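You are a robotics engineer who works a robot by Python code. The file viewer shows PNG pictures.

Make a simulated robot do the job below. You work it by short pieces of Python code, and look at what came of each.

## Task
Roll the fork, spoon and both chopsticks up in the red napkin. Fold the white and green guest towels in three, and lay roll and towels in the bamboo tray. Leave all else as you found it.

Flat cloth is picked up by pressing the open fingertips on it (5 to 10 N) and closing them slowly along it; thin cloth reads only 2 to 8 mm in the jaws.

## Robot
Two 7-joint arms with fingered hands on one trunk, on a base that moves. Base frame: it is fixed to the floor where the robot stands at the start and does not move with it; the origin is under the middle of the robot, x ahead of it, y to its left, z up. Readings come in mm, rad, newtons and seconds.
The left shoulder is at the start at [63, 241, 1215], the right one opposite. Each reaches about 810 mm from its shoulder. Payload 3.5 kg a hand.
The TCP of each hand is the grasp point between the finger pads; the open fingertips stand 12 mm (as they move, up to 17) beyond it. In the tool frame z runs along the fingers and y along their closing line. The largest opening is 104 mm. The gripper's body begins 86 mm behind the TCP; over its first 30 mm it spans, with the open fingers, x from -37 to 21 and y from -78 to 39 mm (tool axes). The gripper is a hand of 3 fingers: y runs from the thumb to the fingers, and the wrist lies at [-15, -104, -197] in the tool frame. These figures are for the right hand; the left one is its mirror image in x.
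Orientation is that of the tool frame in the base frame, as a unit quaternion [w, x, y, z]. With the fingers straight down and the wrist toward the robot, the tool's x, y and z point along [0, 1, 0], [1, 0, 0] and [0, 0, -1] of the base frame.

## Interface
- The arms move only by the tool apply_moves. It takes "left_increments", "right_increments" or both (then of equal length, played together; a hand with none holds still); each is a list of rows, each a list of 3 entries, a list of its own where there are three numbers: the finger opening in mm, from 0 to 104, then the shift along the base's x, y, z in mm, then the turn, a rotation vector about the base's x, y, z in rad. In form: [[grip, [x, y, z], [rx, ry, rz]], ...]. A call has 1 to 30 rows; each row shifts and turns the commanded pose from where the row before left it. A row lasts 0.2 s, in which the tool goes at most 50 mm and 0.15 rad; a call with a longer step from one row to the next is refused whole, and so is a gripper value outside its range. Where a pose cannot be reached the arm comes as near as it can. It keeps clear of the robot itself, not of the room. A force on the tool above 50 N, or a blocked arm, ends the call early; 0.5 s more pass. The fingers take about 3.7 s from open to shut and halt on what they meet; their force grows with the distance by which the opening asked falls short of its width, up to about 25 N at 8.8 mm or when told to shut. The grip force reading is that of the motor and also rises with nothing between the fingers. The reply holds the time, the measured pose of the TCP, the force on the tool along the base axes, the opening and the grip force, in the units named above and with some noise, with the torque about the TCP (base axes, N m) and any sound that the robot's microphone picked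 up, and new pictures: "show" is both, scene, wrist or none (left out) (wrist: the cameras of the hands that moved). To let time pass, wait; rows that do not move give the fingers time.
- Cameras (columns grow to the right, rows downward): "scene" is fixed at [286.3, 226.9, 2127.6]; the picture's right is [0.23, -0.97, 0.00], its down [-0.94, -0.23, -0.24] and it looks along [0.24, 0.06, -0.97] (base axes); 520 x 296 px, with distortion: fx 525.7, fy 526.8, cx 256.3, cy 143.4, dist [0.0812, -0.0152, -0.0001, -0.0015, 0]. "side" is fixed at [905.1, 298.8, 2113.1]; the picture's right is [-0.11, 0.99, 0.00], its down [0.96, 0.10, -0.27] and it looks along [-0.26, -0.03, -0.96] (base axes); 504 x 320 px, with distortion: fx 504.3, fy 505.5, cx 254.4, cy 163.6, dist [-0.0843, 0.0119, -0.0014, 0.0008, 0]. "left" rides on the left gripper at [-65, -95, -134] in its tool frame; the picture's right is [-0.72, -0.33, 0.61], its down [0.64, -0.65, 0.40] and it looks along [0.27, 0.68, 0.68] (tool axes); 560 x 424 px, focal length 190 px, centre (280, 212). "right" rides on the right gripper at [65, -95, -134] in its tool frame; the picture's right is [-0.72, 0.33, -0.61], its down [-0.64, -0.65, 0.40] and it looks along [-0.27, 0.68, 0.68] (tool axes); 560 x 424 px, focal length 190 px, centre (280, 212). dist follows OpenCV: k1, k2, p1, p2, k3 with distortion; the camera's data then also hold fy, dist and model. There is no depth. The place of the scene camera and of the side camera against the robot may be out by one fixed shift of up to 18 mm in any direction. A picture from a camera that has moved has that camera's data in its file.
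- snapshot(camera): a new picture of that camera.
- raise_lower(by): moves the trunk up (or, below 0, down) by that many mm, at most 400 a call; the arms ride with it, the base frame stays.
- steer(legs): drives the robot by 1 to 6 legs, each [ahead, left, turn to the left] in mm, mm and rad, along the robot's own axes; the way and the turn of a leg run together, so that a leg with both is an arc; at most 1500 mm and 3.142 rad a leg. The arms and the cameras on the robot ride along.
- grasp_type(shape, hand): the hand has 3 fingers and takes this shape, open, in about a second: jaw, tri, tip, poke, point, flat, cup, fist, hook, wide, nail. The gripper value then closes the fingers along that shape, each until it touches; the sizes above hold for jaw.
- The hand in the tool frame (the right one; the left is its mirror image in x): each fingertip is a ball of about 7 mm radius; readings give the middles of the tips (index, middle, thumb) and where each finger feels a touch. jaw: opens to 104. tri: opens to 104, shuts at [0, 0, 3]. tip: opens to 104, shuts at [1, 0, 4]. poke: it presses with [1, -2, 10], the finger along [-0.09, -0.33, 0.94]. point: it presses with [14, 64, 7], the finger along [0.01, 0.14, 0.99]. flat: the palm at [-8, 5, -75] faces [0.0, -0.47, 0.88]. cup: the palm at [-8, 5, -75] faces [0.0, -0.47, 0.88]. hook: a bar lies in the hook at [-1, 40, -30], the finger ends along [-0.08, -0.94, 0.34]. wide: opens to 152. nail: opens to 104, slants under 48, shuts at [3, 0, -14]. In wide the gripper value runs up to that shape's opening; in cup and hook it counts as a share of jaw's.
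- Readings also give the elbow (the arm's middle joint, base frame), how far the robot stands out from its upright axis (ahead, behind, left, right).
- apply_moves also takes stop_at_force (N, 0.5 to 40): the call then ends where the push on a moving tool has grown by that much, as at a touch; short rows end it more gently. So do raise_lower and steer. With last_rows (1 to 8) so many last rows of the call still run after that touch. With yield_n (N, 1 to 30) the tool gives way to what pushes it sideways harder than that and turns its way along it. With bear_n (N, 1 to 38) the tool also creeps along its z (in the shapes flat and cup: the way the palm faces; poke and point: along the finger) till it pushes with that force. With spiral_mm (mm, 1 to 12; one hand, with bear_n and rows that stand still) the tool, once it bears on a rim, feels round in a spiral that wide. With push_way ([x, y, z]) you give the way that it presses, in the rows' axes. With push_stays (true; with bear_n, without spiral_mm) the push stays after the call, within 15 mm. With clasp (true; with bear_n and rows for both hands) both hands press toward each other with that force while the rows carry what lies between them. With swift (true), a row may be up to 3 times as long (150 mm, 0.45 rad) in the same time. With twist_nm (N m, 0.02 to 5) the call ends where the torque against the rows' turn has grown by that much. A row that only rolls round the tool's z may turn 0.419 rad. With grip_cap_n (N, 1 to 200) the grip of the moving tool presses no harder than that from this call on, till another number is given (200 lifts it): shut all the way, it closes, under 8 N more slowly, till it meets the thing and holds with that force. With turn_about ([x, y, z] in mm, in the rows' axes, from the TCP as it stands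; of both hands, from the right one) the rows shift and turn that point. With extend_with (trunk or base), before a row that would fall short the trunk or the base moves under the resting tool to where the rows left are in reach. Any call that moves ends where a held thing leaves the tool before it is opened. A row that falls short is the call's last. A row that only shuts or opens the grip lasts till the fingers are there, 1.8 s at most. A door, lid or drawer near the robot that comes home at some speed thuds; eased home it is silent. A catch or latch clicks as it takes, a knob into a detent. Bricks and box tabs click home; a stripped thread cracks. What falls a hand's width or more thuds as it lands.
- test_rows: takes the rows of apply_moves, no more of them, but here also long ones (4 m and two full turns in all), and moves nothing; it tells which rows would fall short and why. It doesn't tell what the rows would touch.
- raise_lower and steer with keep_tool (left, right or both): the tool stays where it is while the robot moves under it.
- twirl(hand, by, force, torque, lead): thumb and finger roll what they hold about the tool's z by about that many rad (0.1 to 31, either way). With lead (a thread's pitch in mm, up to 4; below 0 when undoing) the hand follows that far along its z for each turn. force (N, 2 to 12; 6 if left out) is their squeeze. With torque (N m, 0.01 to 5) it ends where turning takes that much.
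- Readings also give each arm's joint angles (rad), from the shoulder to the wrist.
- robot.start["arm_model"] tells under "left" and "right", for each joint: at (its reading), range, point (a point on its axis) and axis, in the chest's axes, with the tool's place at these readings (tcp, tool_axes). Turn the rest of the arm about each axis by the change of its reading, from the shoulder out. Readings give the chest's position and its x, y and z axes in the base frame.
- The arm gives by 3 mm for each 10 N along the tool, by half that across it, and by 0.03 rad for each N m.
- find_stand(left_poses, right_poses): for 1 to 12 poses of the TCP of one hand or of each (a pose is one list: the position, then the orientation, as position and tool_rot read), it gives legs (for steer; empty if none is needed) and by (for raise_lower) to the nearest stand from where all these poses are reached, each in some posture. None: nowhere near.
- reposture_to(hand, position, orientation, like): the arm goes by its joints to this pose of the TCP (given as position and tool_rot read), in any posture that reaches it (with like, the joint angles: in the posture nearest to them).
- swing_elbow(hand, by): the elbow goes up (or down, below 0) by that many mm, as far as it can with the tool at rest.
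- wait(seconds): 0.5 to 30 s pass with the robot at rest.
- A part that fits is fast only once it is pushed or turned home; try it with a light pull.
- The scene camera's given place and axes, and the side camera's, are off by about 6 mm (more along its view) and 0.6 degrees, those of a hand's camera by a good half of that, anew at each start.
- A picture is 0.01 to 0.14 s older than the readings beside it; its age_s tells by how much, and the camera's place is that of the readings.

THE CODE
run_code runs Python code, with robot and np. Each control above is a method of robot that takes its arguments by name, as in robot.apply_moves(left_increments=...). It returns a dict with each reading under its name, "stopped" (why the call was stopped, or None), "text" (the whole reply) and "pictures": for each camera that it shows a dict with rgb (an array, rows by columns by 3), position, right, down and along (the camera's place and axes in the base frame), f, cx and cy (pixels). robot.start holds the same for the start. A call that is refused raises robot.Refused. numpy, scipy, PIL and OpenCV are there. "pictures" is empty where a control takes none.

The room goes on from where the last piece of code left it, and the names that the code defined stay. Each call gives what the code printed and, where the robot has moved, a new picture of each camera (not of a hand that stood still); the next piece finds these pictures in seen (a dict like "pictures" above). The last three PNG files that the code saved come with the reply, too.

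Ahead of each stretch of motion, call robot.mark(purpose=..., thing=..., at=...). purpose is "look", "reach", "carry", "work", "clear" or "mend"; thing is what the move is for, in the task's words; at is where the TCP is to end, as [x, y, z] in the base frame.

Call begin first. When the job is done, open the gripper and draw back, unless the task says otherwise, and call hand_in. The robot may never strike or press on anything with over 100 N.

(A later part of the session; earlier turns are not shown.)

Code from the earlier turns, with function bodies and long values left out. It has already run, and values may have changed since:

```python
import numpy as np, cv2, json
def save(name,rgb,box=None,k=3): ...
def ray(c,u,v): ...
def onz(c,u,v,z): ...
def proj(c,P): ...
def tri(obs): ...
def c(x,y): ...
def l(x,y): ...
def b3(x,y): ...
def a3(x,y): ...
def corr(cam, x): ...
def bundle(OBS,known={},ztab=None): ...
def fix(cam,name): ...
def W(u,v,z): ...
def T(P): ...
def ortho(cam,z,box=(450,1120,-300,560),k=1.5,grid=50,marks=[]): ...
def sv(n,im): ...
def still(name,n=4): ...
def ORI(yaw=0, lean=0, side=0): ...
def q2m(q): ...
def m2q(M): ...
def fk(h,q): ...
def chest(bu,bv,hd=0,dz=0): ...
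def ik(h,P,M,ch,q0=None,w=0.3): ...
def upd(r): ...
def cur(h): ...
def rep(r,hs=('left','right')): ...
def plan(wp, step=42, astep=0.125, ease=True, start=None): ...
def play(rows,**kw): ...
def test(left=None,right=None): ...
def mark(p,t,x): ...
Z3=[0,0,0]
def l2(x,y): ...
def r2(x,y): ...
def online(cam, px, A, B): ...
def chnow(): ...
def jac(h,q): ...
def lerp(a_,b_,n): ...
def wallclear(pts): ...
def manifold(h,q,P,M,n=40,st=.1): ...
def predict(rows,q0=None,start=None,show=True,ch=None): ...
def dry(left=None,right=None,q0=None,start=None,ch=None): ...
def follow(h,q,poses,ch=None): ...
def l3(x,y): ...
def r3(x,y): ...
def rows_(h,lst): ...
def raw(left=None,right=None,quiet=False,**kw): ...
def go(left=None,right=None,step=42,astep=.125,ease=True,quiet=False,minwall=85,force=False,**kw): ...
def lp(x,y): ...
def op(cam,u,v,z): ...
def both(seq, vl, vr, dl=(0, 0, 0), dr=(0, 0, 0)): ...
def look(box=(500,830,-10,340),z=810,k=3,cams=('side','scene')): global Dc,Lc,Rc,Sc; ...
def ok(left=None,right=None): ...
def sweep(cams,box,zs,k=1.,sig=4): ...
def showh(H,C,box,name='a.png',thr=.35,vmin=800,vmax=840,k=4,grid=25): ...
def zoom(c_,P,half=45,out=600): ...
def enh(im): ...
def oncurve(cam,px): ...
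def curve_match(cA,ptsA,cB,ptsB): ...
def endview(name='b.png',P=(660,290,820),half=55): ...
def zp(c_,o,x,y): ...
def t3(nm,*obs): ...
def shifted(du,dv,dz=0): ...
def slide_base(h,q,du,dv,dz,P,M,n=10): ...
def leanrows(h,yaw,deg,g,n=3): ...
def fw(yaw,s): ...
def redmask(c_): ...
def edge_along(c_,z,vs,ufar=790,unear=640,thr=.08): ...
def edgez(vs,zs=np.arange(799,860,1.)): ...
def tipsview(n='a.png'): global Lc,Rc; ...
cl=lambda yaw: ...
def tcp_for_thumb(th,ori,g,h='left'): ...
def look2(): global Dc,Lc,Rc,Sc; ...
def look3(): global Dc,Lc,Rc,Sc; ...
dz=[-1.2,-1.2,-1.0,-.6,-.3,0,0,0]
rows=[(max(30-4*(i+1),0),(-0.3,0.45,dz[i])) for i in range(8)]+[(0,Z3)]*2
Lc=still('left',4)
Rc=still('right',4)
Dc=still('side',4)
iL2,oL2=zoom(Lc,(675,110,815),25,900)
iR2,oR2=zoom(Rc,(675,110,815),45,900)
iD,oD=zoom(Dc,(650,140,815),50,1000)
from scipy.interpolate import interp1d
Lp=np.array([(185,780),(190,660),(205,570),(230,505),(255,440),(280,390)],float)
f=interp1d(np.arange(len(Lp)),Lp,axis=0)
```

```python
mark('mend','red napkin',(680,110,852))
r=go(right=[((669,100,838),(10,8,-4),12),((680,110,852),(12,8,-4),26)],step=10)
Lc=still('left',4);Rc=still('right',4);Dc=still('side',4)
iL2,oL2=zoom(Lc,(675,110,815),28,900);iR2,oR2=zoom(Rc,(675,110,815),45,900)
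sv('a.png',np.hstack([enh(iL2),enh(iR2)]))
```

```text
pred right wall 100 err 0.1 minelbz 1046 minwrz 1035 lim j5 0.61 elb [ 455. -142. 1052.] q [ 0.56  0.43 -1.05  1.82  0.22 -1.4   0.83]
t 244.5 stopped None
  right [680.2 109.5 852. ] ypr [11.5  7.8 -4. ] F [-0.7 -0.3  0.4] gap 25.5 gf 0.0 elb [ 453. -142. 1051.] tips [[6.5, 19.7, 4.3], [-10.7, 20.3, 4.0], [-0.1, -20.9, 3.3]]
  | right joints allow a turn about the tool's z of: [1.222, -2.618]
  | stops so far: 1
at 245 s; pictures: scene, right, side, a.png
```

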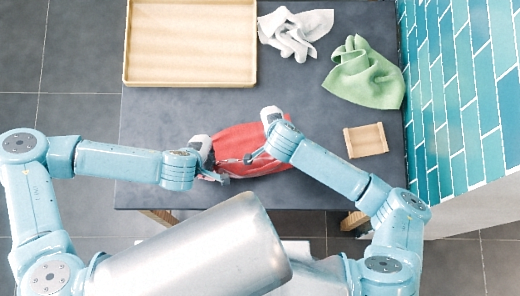

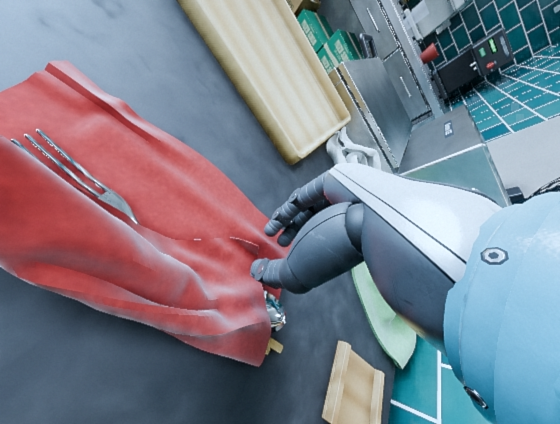

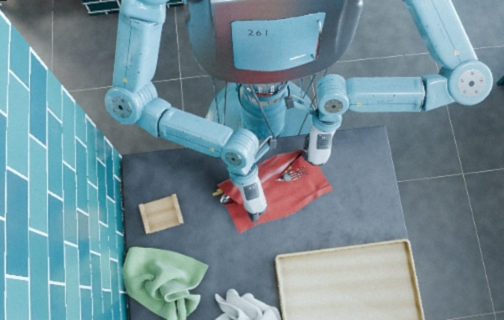

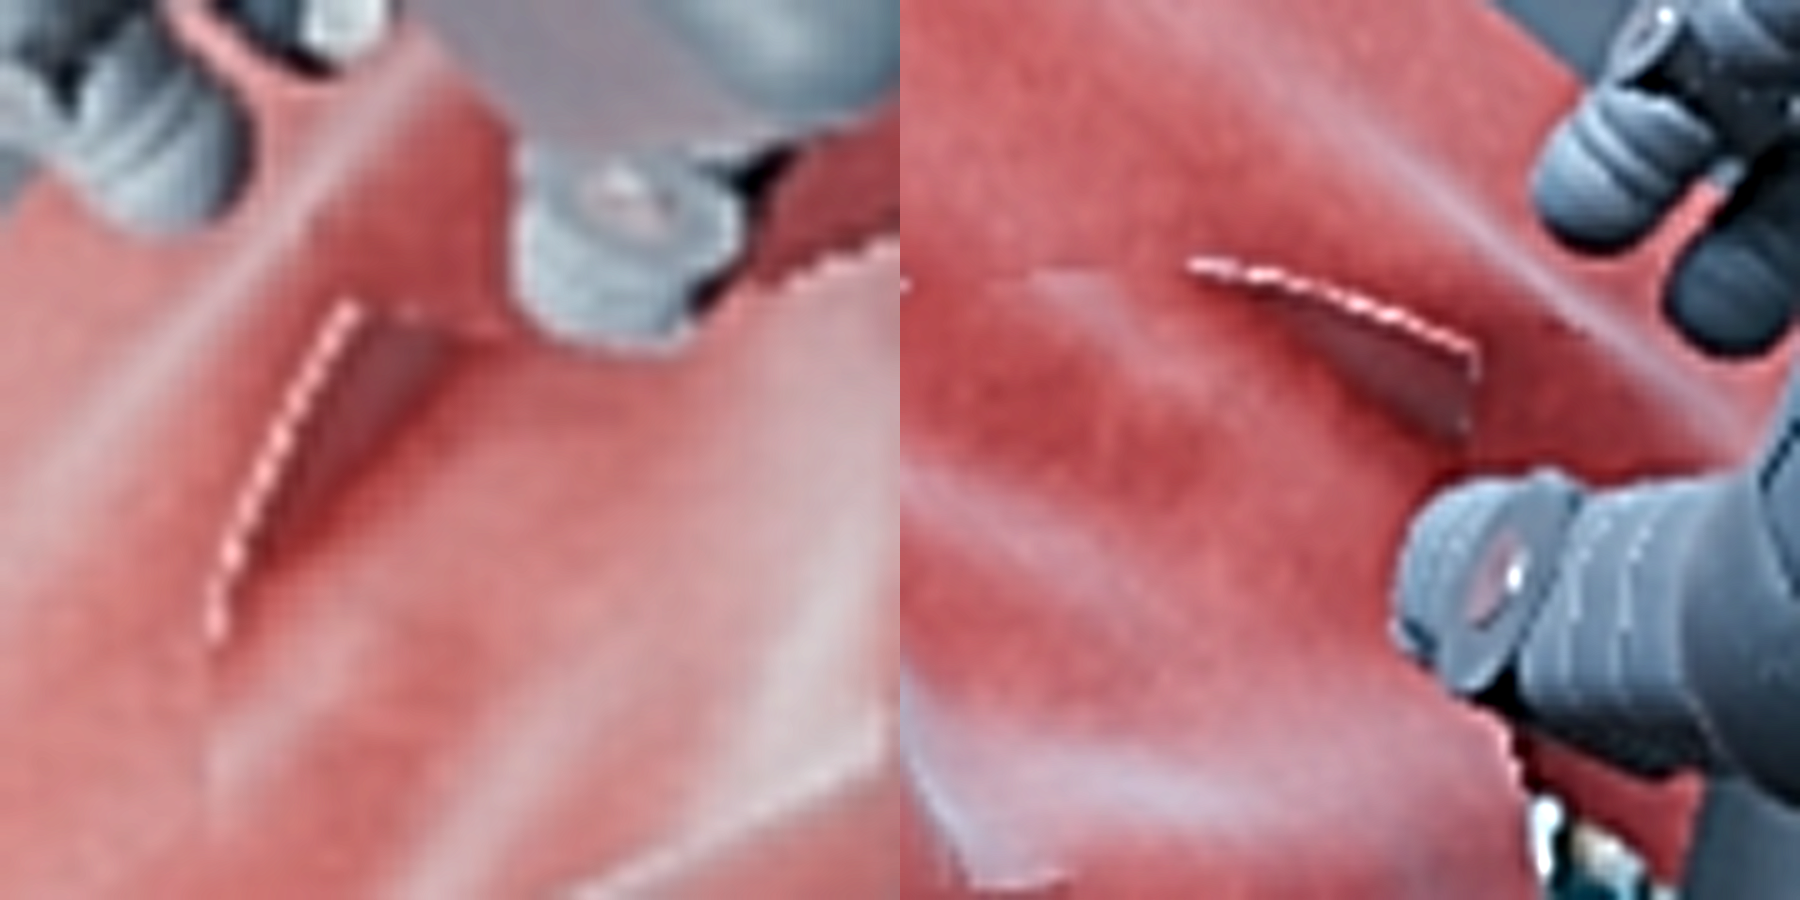

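```python
c0=t3('corner',zp(Lc,oL2,352,303),zp(Rc,oR2,575,350))
b1=t3('base l',zp(Lc,oL2,215,630),zp(Rc,oR2,290,263))
b2=t3('base r',zp(Lc,oL2,490,335),zp(Rc,oR2,570,465))
```

```text
corner [685.2 112.7 829.6] [0.0, 0.0]
base l [673.3 136.5 817.4] [0.1, 0.1]
base r [692.   94.1 799.7] [0.3, 0.3]
at 245 s; pictures: none, as the robot has not moved
```

```python
oR_=(15,5,-4)
mark('mend','red napkin',(684.5,114,821))
r=go(right=[((684.5,114,838),oR_,18),((684.5,114,821),oR_,18)],step=9,stop_at_force=4)
Lc=still('left',2);Rc=still('right',2)
sv('a.png',np.hstack([enh(zoom(Lc,(680,110,815),28,900)[0]),enh(zoom(Rc,(680,110,815),45,900)[0])]))
```

```text
pred right wall 103 err 0.2 minelbz 1046 minwrz 1027 lim j5 0.64 elb [ 445. -141. 1046.] q [ 0.52  0.43 -1.08  1.74  0.15 -1.24  0.82]
t 247.0 stopped None
  right [684.6 114.2 821. ] ypr [15.3  5.1 -4. ] F [-0.4 -0.1  0.7] gap 18.4 gf 0.1 elb [ 444. -141. 1045.] tips [[6.4, 15.6, 3.2], [-10.6, 15.8, 4.1], [0.6, -17.4, 2.1]]
  | right joints allow a turn about the tool's z of: [1.222, -2.269]
  | stops so far: 1
at 248 s; pictures: scene, right, side, a.png
```

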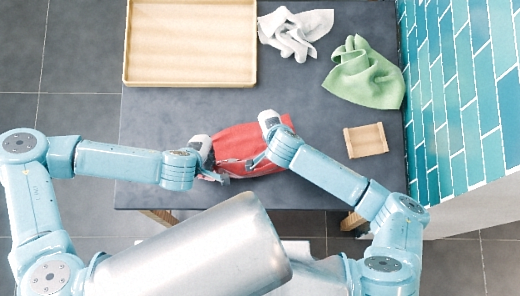

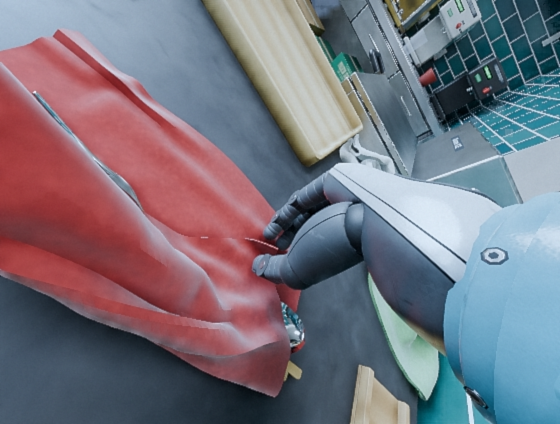

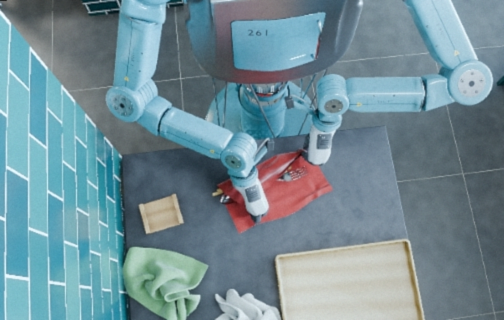

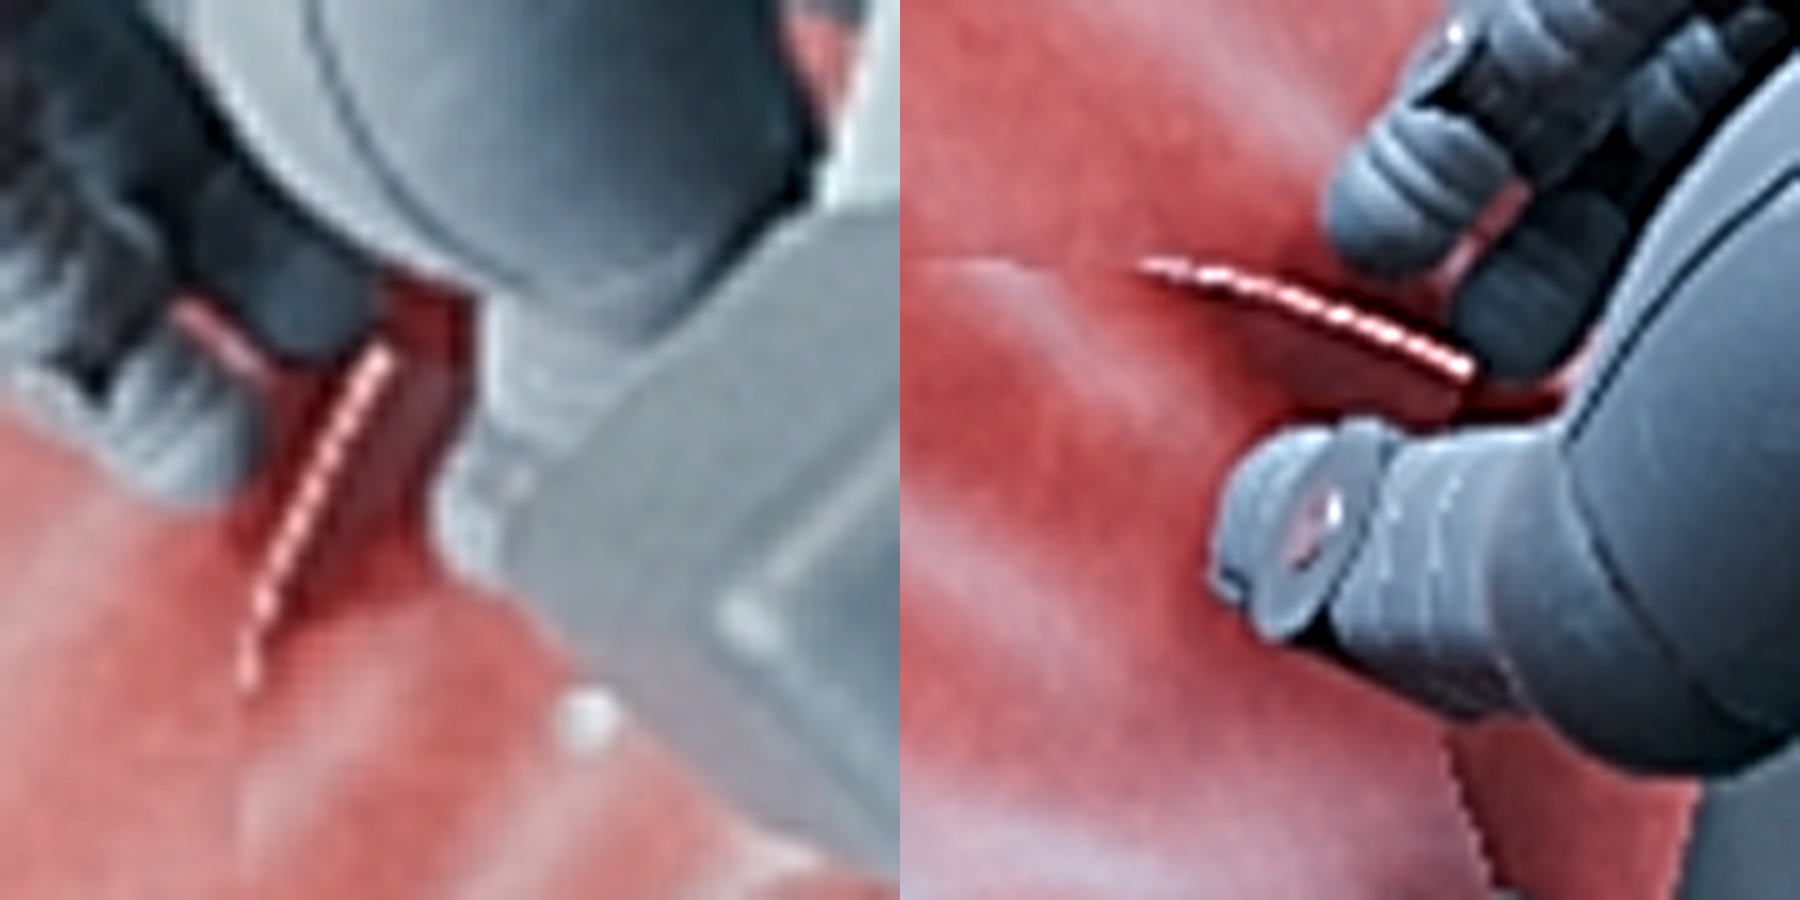

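```python
rows=[(max(18-4*(i+1),0),(-0.6,0.1,-.3)) for i in range(5)]+[(0,Z3)]*2
r=raw(right=rows,grip_cap_n=14)
r=go(right=[((676,105,845),(14,8,-4),0),((650,70,880),(10,12,-4),0)],step=14)
look3()
```

```text
t 252.2 stopped None
  right [681.5 114.6 818.8] ypr [15.3  5.1 -4. ] F [0.1 0.2 0.9] gap 0.0 gf 13.7 elb [ 443. -141. 1044.] tips [[7.1, 0.4, 4.6], [-10.5, -0.8, 3.3], [-2.2, -0.4, 2.9]]
  | left_mean force: [0.15, 2.69, 0.77]
  | right_mean force: [-0.04, -0.09, 0.89]
  | right joints allow a turn about the tool's z of: [1.222, -2.443]
  | stops so far: 1
  pred right wall 78 err 0.3 minelbz 1046 minwrz 1033 lim j5 0.47 elb [ 441. -177. 1061.] q [ 0.52  0.55 -0.97  2.01  0.32 -1.54  0.84]
Traceback (most recent call last):
  File "code145", line 4, in <module>
    r=go(right=[((676,105,845),(14,8,-4),0),((650,70,880),(10,12,-4),0)],step=14)
  File "code24", line 7, in go
    if 'right' in pr and pr['right']['wall']<minwall: raise Exception('right arm too near the wall')
                                                      ^^^^^^^^^^^^^^^^^^^^^^^^^^^^^^^^^^^^^^^^^^^^^^
Exception: right arm too near the wall
at 252 s; pictures: scene, right, side
```

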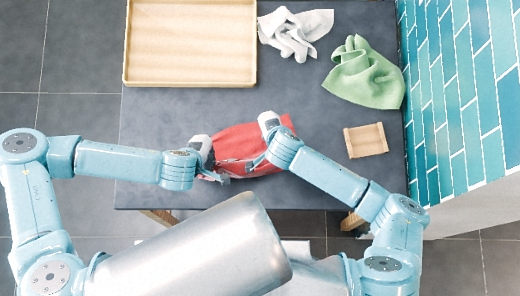

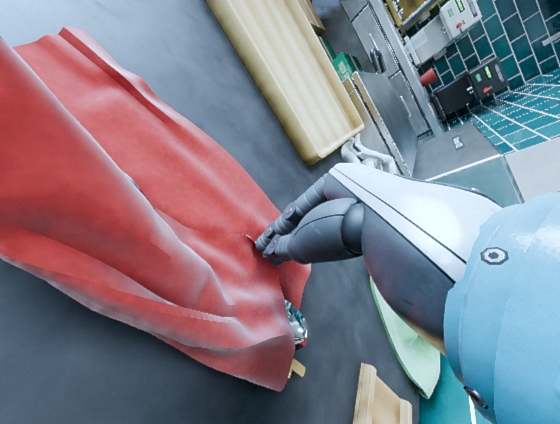

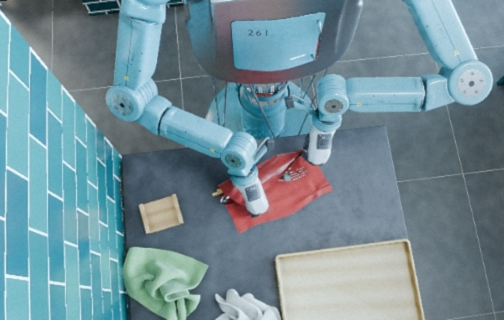

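```python
for yaw,side in [(0,-4),(0,-10),(-8,-8),(5,-14)]:
    wp=dict(right=[((676,105,845),(10,8,-4),0),((650,70,880),(yaw,12,side),0),((615,45,912),(yaw,15,side),0),((560,25,895),(yaw,22,side),0),((510,8,835),(yaw,30,side),0)])
    rows=plan(wp,25,.125,True);print(yaw,side,len(rows['right_increments']));pr=predict(rows,show=True)
    print(robot.test_rows(**rows)['text'][:300])
```

```text
0 -4 13
  pred right wall 80 err 0.1 minelbz 1046 minwrz 1040 lim j5 0.23 elb [ 362. -225. 1063.] q [ 0.22  0.74 -0.89  2.18  0.43 -1.63  0.98]
every row is in reach
right fingertips at the last pose, as now bent (base frame): [[492.0, 132.0, 831.0], [495.0, 114.0, 833.0], [494.0, 123.0, 833.0]]
0 -10 13
  pred right wall 83 err 0.1 minelbz 1046 minwrz 1040 lim j5 0.13 elb [ 372. -211. 1055.] q [ 0.26  0.68 -0.95  2.16  0.36 -1.73  0.95]
every row is in reach
right fingertips at the last pose, as now bent (base frame): [[491.0, 131.0, 831.0], [495.0, 114.0, 834.0], [495.0, 123.0, 833.0]]
-8 -8 13
  pred right wall 92 err 0.2 minelbz 1045 minwrz 1041 lim j5 0.10 elb [ 359. -210. 1051.] q [ 0.2   0.67 -0.87  2.16  0.36 -1.73  1.05]
every row is in reach
right fingertips at the last pose, as now bent (base frame): [[493.0, 132.0, 831.0], [494.0, 114.0, 834.0], [494.0, 123.0, 833.0]]
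5 -14 13
  pred right wall 79 err 0.1 minelbz 1046 minwrz 1040 lim j5 0.11 elb [ 383. -206. 1054.] q [ 0.31  0.66 -1.03  2.15  0.32 -1.76  0.88]
every row is in reach
right fingertips at the last pose, as now bent (base frame): [[491.0, 130.0, 830.0], [497.0, 114.0, 835.0], [495.0, 123.0, 833.0]]
at 253 s; pictures: scene, side
```

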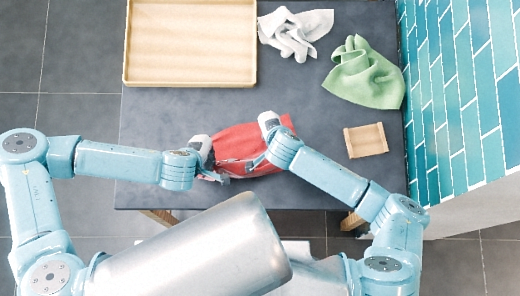

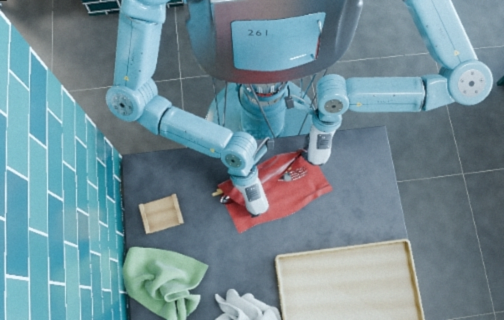

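```python
mark('mend','red napkin',(628,56,900))
r=go(right=[((676,105,845),(8,6,-4),0),((652,75,880),(-6,8,-5),0),((628,56,900),(-9,10,-5),0)],step=16)
look3()
```

```text
pred right wall 100 err 0.3 minelbz 1042 minwrz 1034 lim j5 0.22 elb [ 422. -164. 1045.] q [ 0.43  0.5  -0.91  2.14  0.14 -1.79  1.08]
t 254.9 stopped None
  right [627.8  56.  900.1] ypr [-9.  10.  -4.8] F [-0.1  0.2  0.5] gap 0.0 gf 2.9 elb [ 423. -166. 1045.] tips [[8.0, 4.5, 3.6], [-12.9, 4.0, 4.0], [-1.8, -2.3, 1.0]]
  | right joints allow a turn about the tool's z of: [0.349, -4.189]
  | stops so far: 1
at 255 s; pictures: scene, right, side, a.png, b.png, c.png
```

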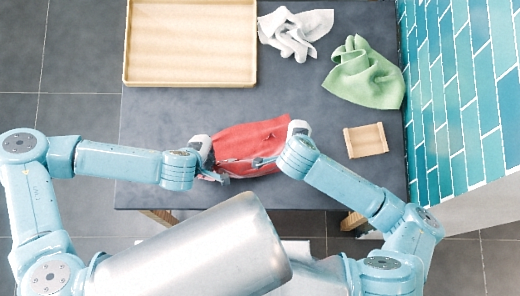

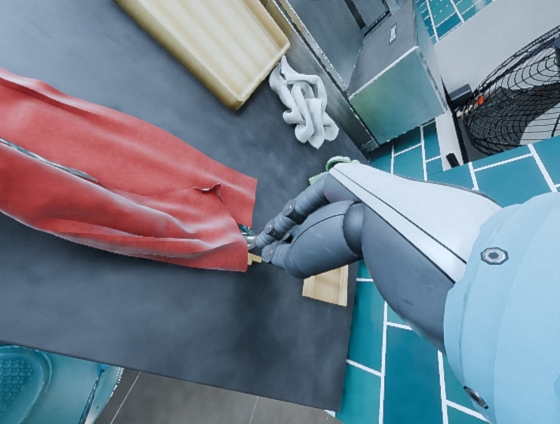

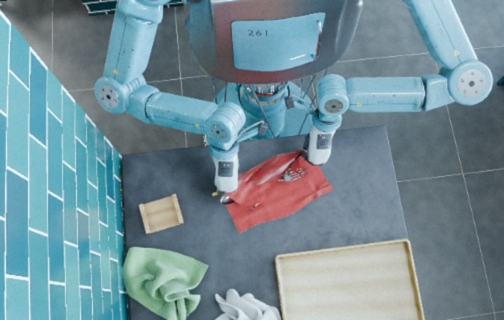

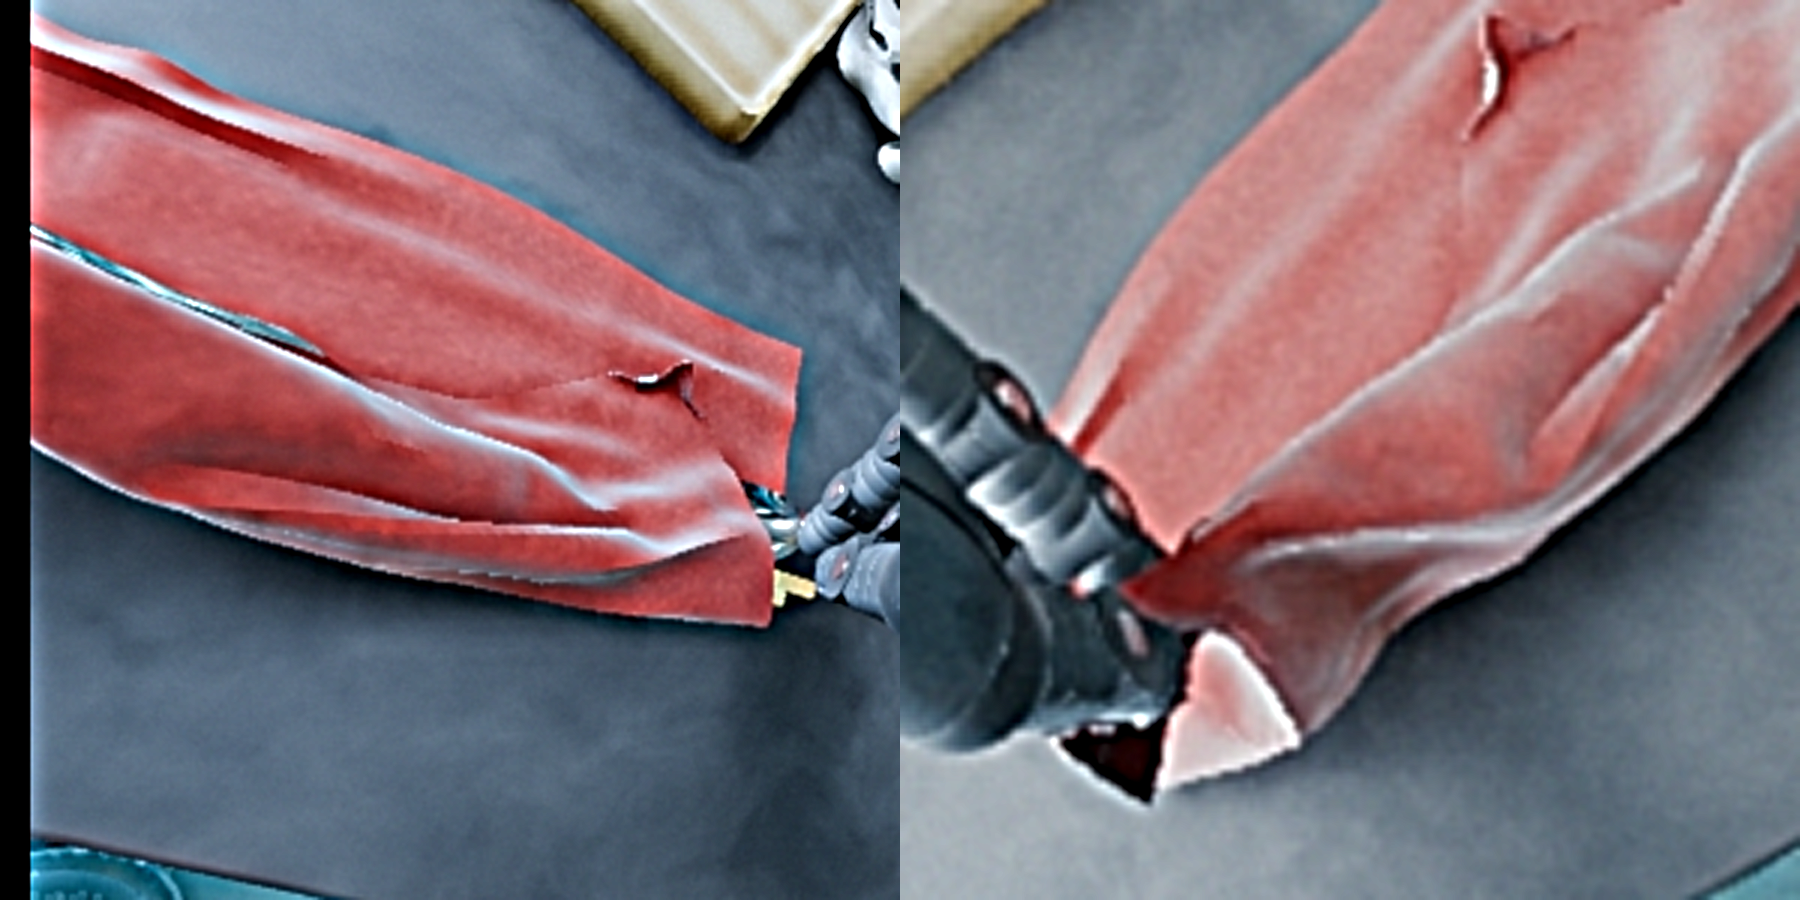

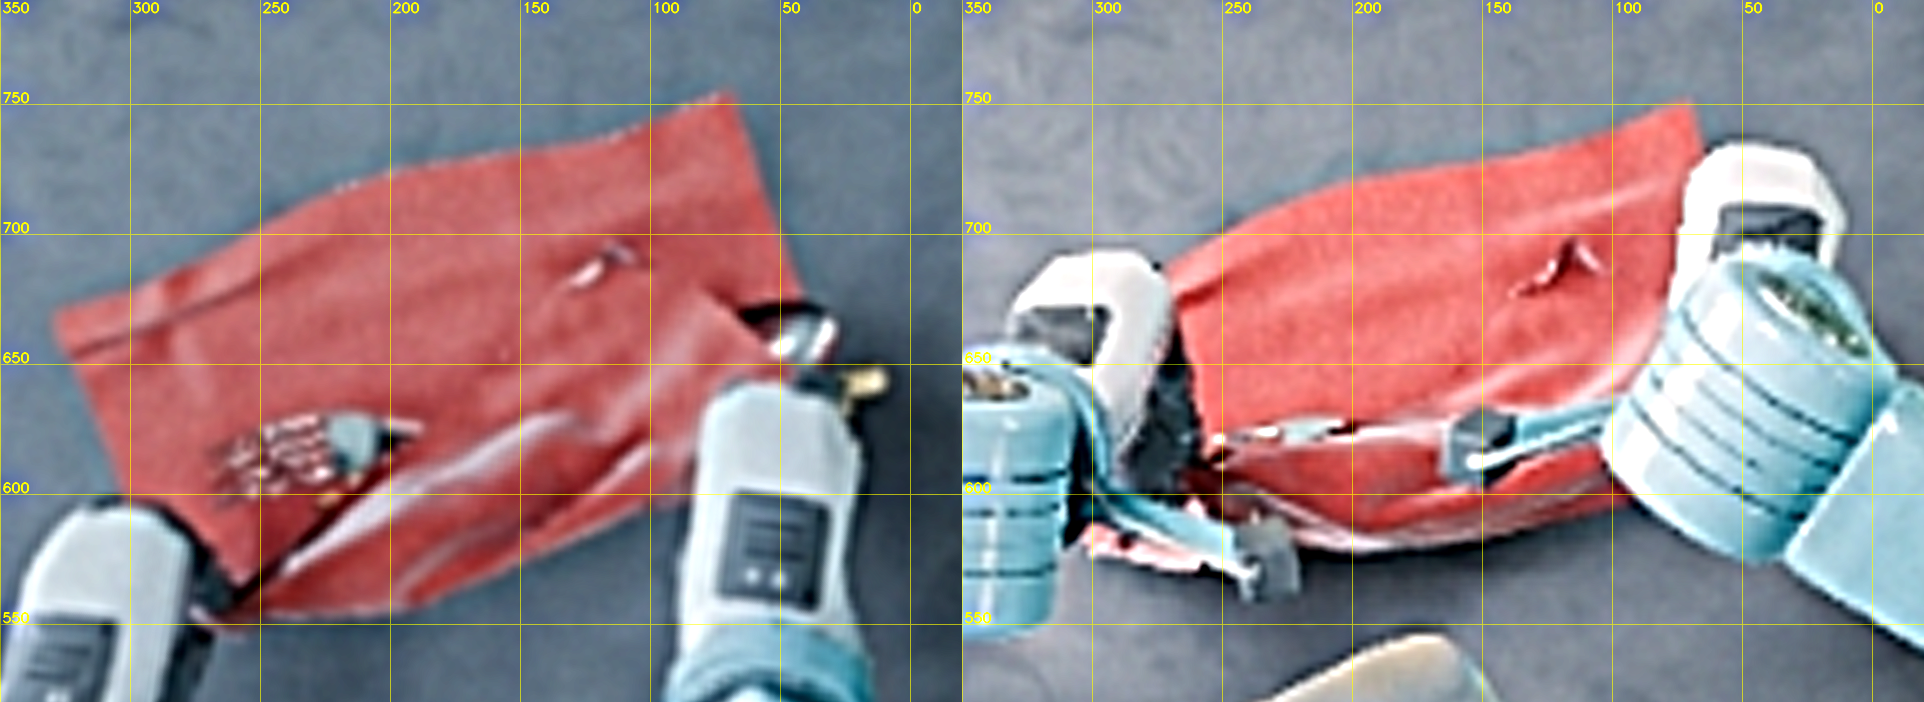

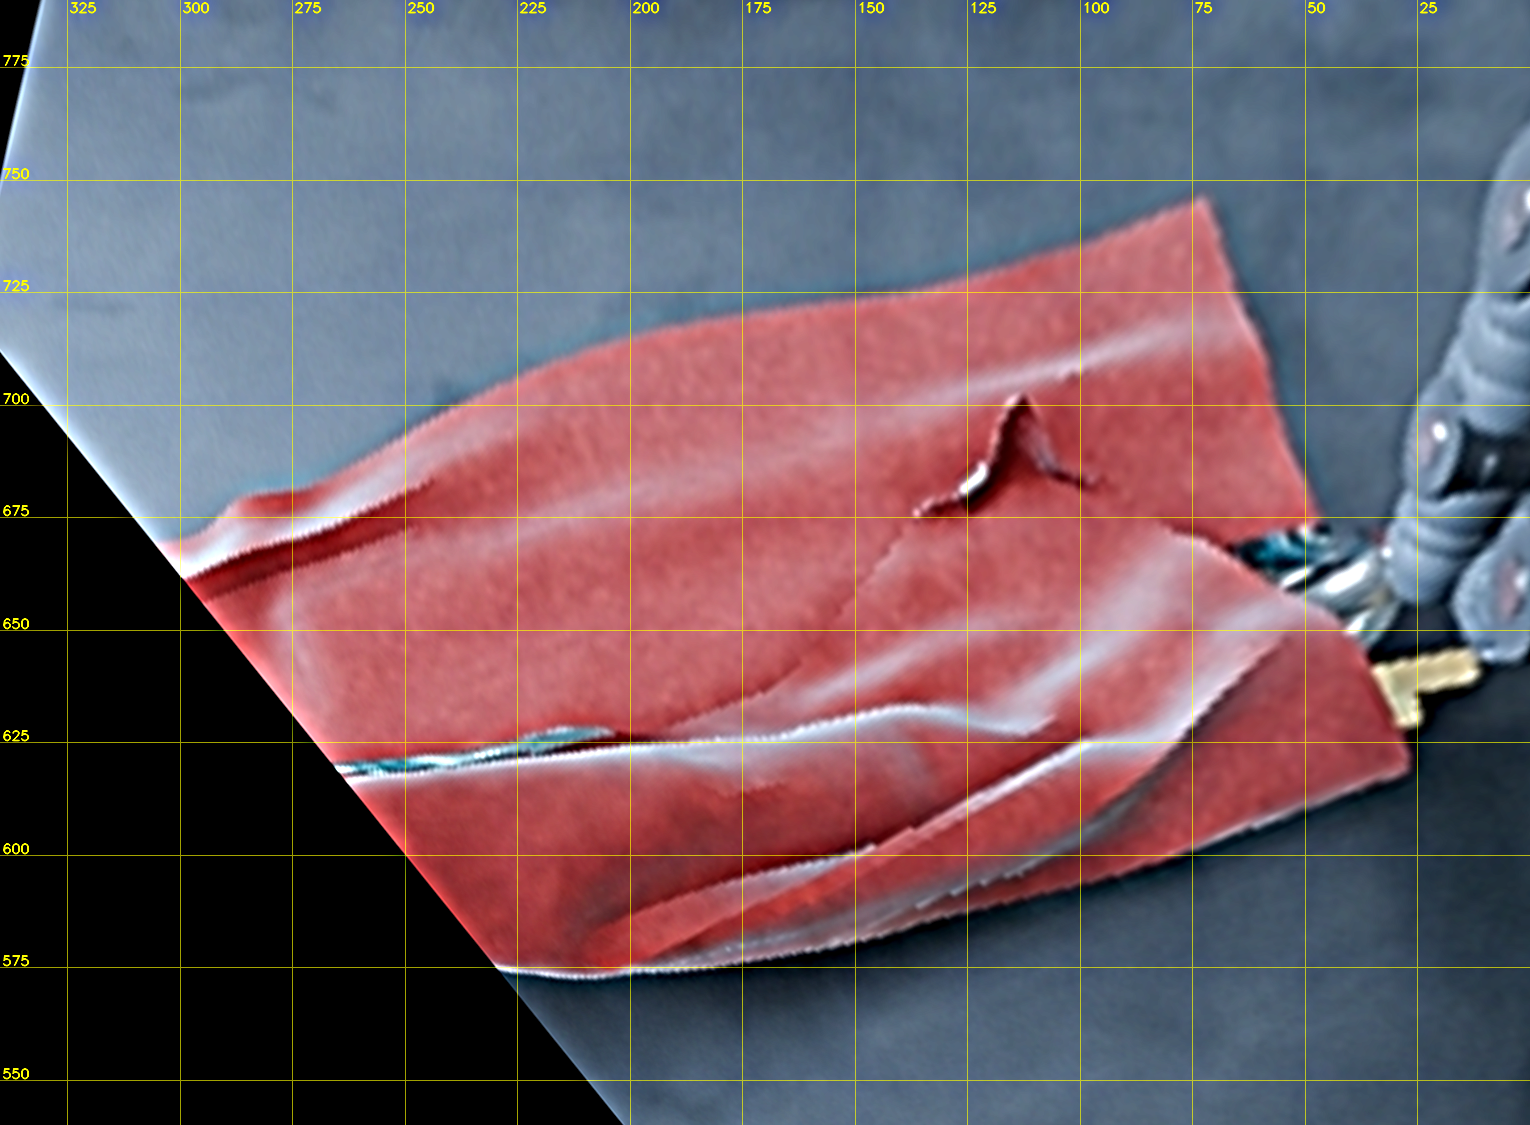

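```python
Lc=still('left',4);Rc=still('right',4)
iL2,oL2=zoom(Lc,(680,114,815),22,900);iR2,oR2=zoom(Rc,(680,114,815),28,900)
sv('a.png',np.hstack([enh(iL2),enh(iR2)]))
box=(590,730,40,200)
H,C=sweep([Lc,Rc],box,np.arange(800,845,1.5),1.5,3)
showh(H,C,box,'b.png',.3,800,840,6,25)
```

```text
at 255 s; pictures: a.png, b.png
```

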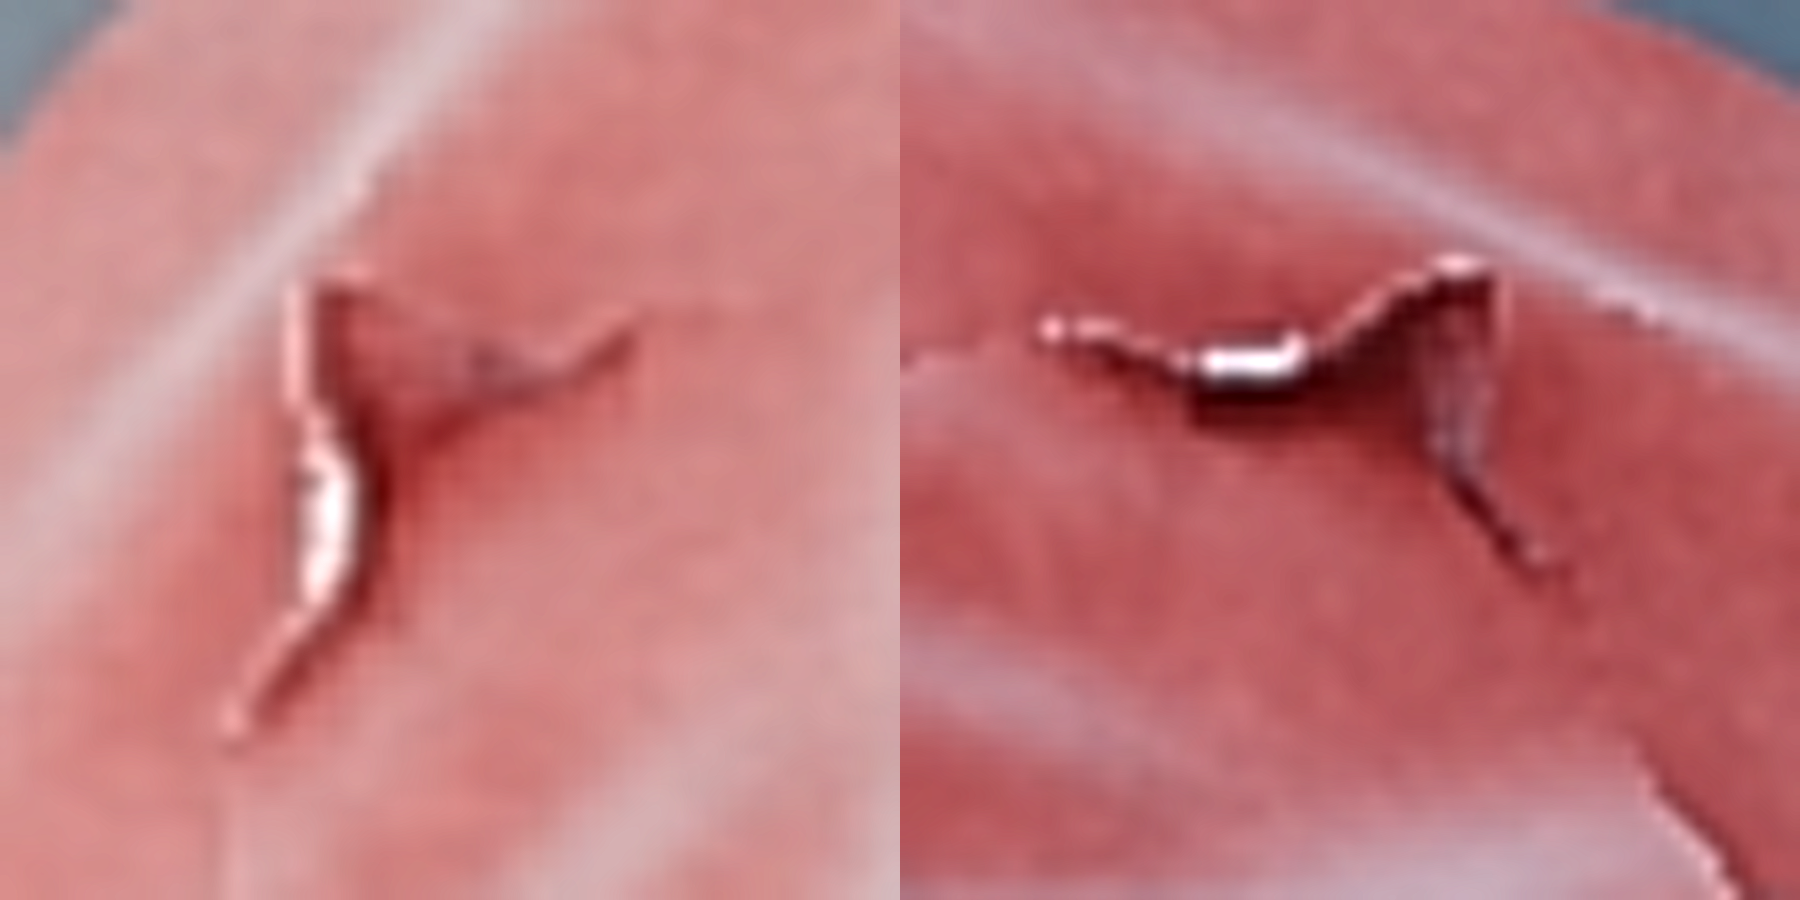

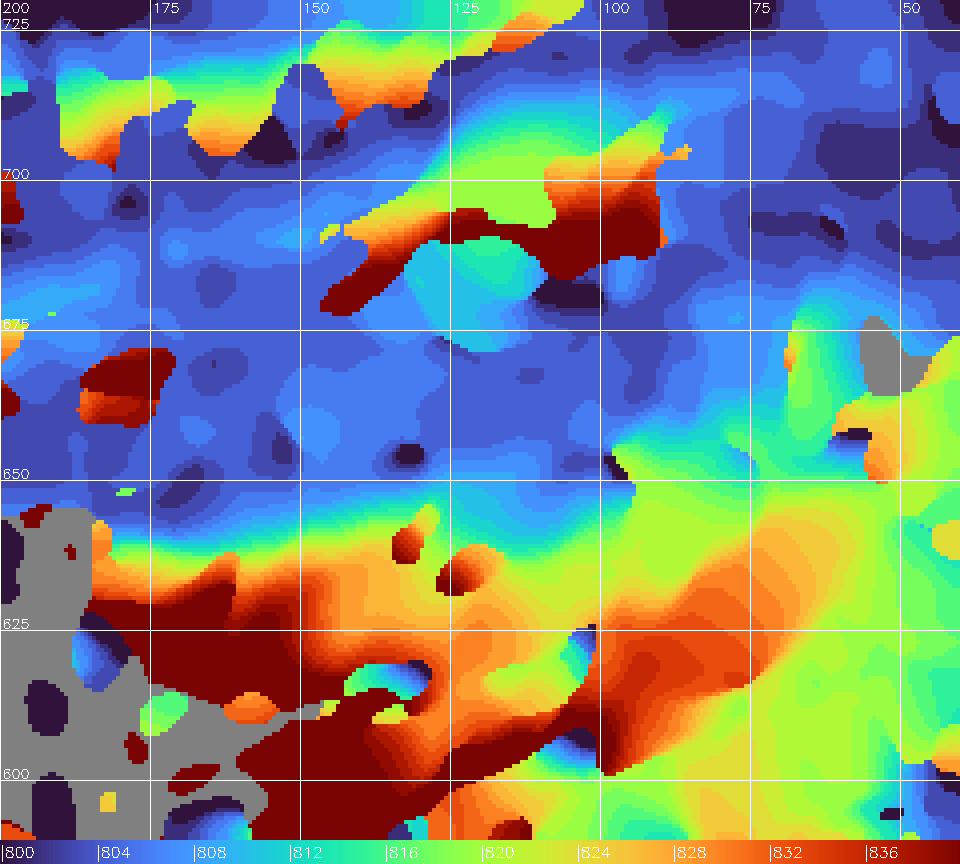

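```python
oR_=(3,0,-2)
p1=tcp_for_thumb((662.5,115,813.5),oR_,26);print(p1)
mark('mend','red napkin',p1)
r=go(right=[((668,100,868),(0,4,-4),20),(p1+np.array([0,0,24]),oR_,26)],step=30,quiet=True)
r=go(right=[(p1,oR_,26)],stop_at_force=3.5)
Lc=still('left',2);Rc=still('right',2)
sv('a.png',np.hstack([enh(zoom(Lc,(680,110,815),28,900)[0]),enh(zoom(Rc,(680,110,815),45,900)[0])]))
```

```text
[683.47 116.2  816.5 ]
  pred right wall 119 err 0.3 minelbz 1034 minwrz 1014 lim j5 0.69 elb [ 429. -133. 1034.] q [ 0.45  0.4  -1.08  1.75 -0.05 -1.28  1.07]
t 257.8 stopped None
  right [683.6 116.8 817.5] ypr [ 3.1  0.1 -1.9] F [-0.3  0.1  0.7] gap 25.1 gf 0.0 elb [ 429. -131. 1034.] tips [[6.2, 19.6, 3.6], [-11.6, 19.3, 3.6], [-0.1, -20.9, 2.7]]
  | right joints allow a turn about the tool's z of: [1.222, -2.967]
  | stops so far: 1
at 258 s; pictures: scene, right, side, a.png
```

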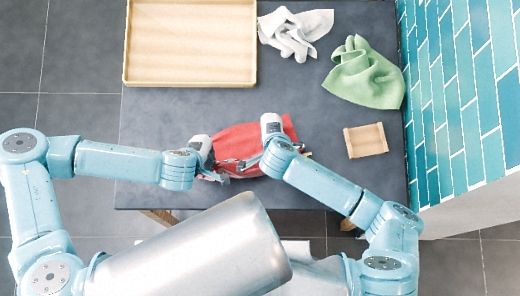

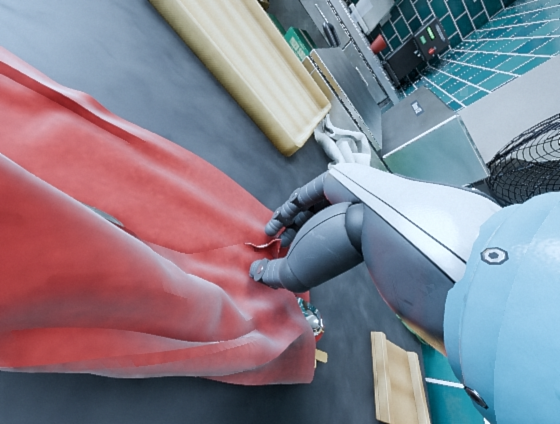

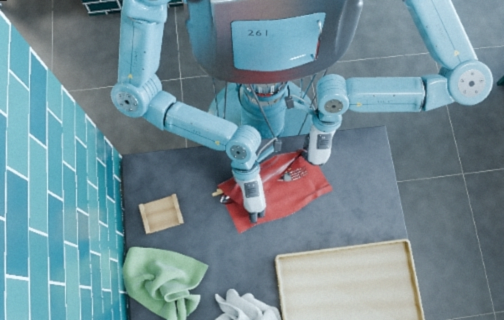

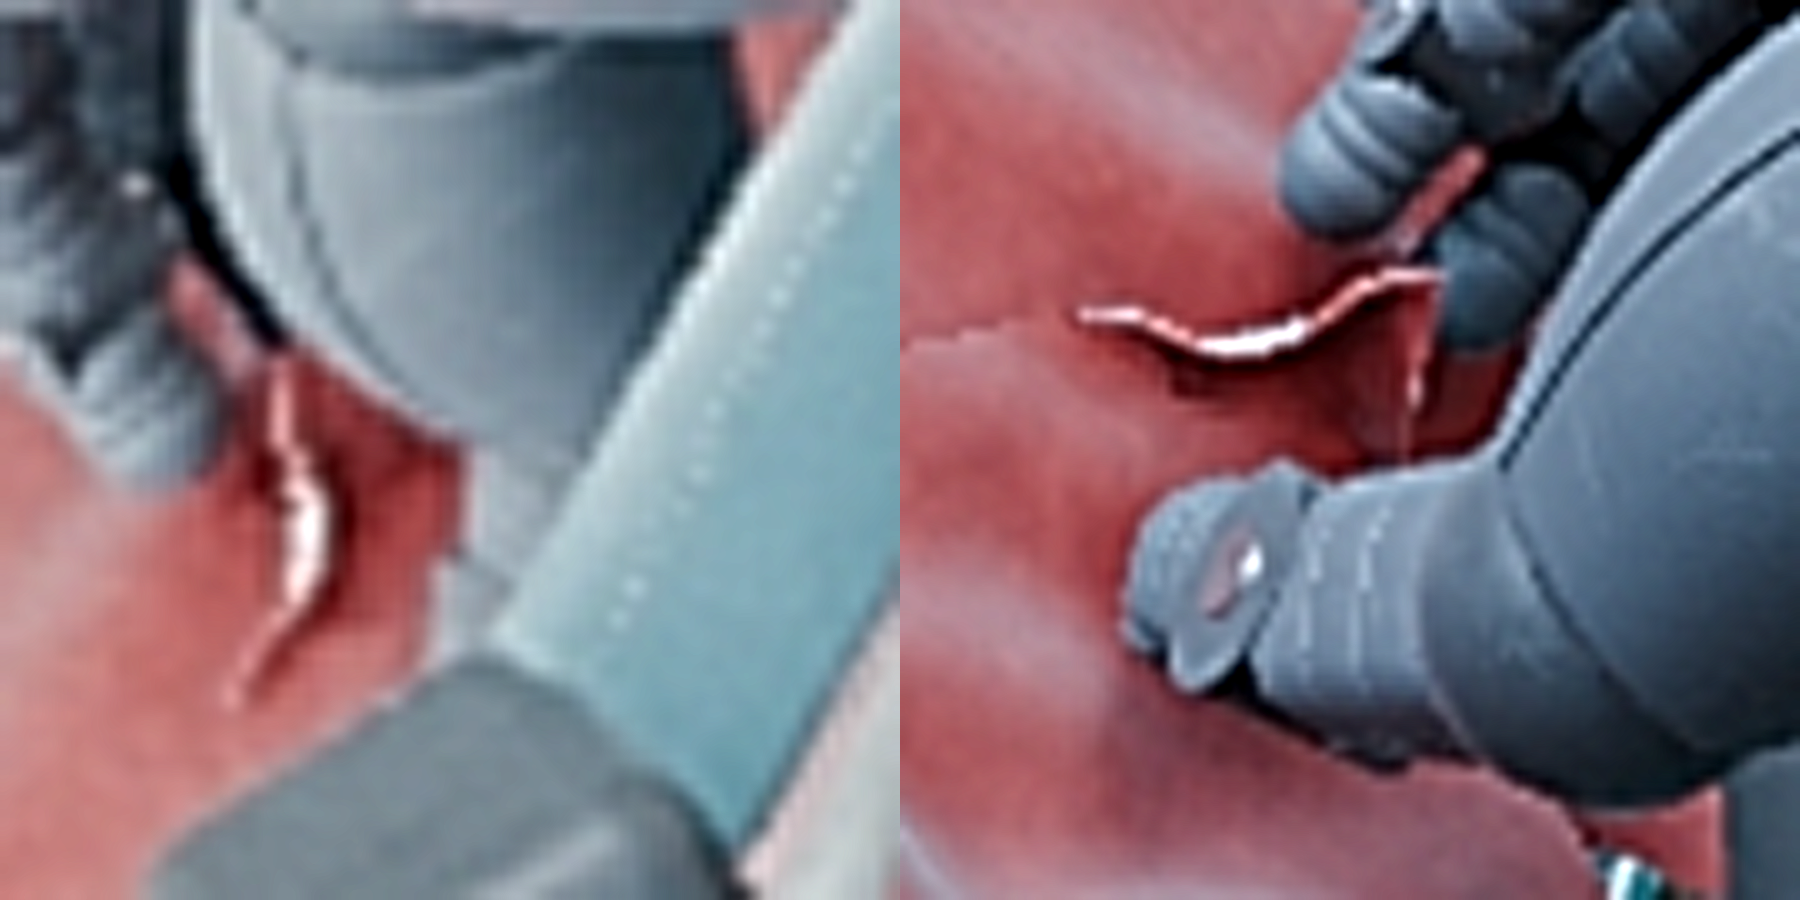

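```python
dz=[-1,-.6,0,0,0,0,0]
rows=[(max(26-4*(i+1),0),(-1.85,-0.1,dz[i])) for i in range(7)]+[(0,Z3)]*2
r=raw(right=rows,grip_cap_n=12)
r=raw(right=[(0,(-1,-1,5)),(0,(-1.5,-2,8)),(0,(-1.5,-2,8))])
Lc=still('left',2);Rc=still('right',2)
sv('a.png',np.hstack([enh(zoom(Lc,(670,110,825),35,900)[0]),enh(zoom(Rc,(670,110,825),55,900)[0])]))
```

```text
t 260.2 stopped None
  right [670.5 115.4 815.7] ypr [ 2.6  0.1 -1.9] F [1.3 0.8 1.2] gap 0.0 gf 11.6 elb [ 420. -135. 1031.] tips [[6.3, 3.2, 3.9], [-10.8, 0.9, 5.1], [0.4, -4.1, 3.9]]
  | left_mean force: [0.24, 2.75, 0.79]
  | right_mean force: [0.06, -0.15, 0.81]
  | right joints allow a turn about the tool's z of: [1.222, -3.84]
  | stops so far: 1
t 261.4 stopped None
  right [666.2 111.2 836.4] ypr [ 2.6  0.1 -1.9] F [-0.6 -0.1  0.4] gap 0.0 gf 12.1 elb [ 423. -144. 1036.] tips [[3.9, 3.9, 4.5], [-11.9, -1.0, 4.0], [-1.0, -4.1, 4.0]]
  | right joints allow a turn about the tool's z of: [1.222, -4.014]
  | stops so far: 1
at 262 s; pictures: scene, right, side, a.png
```

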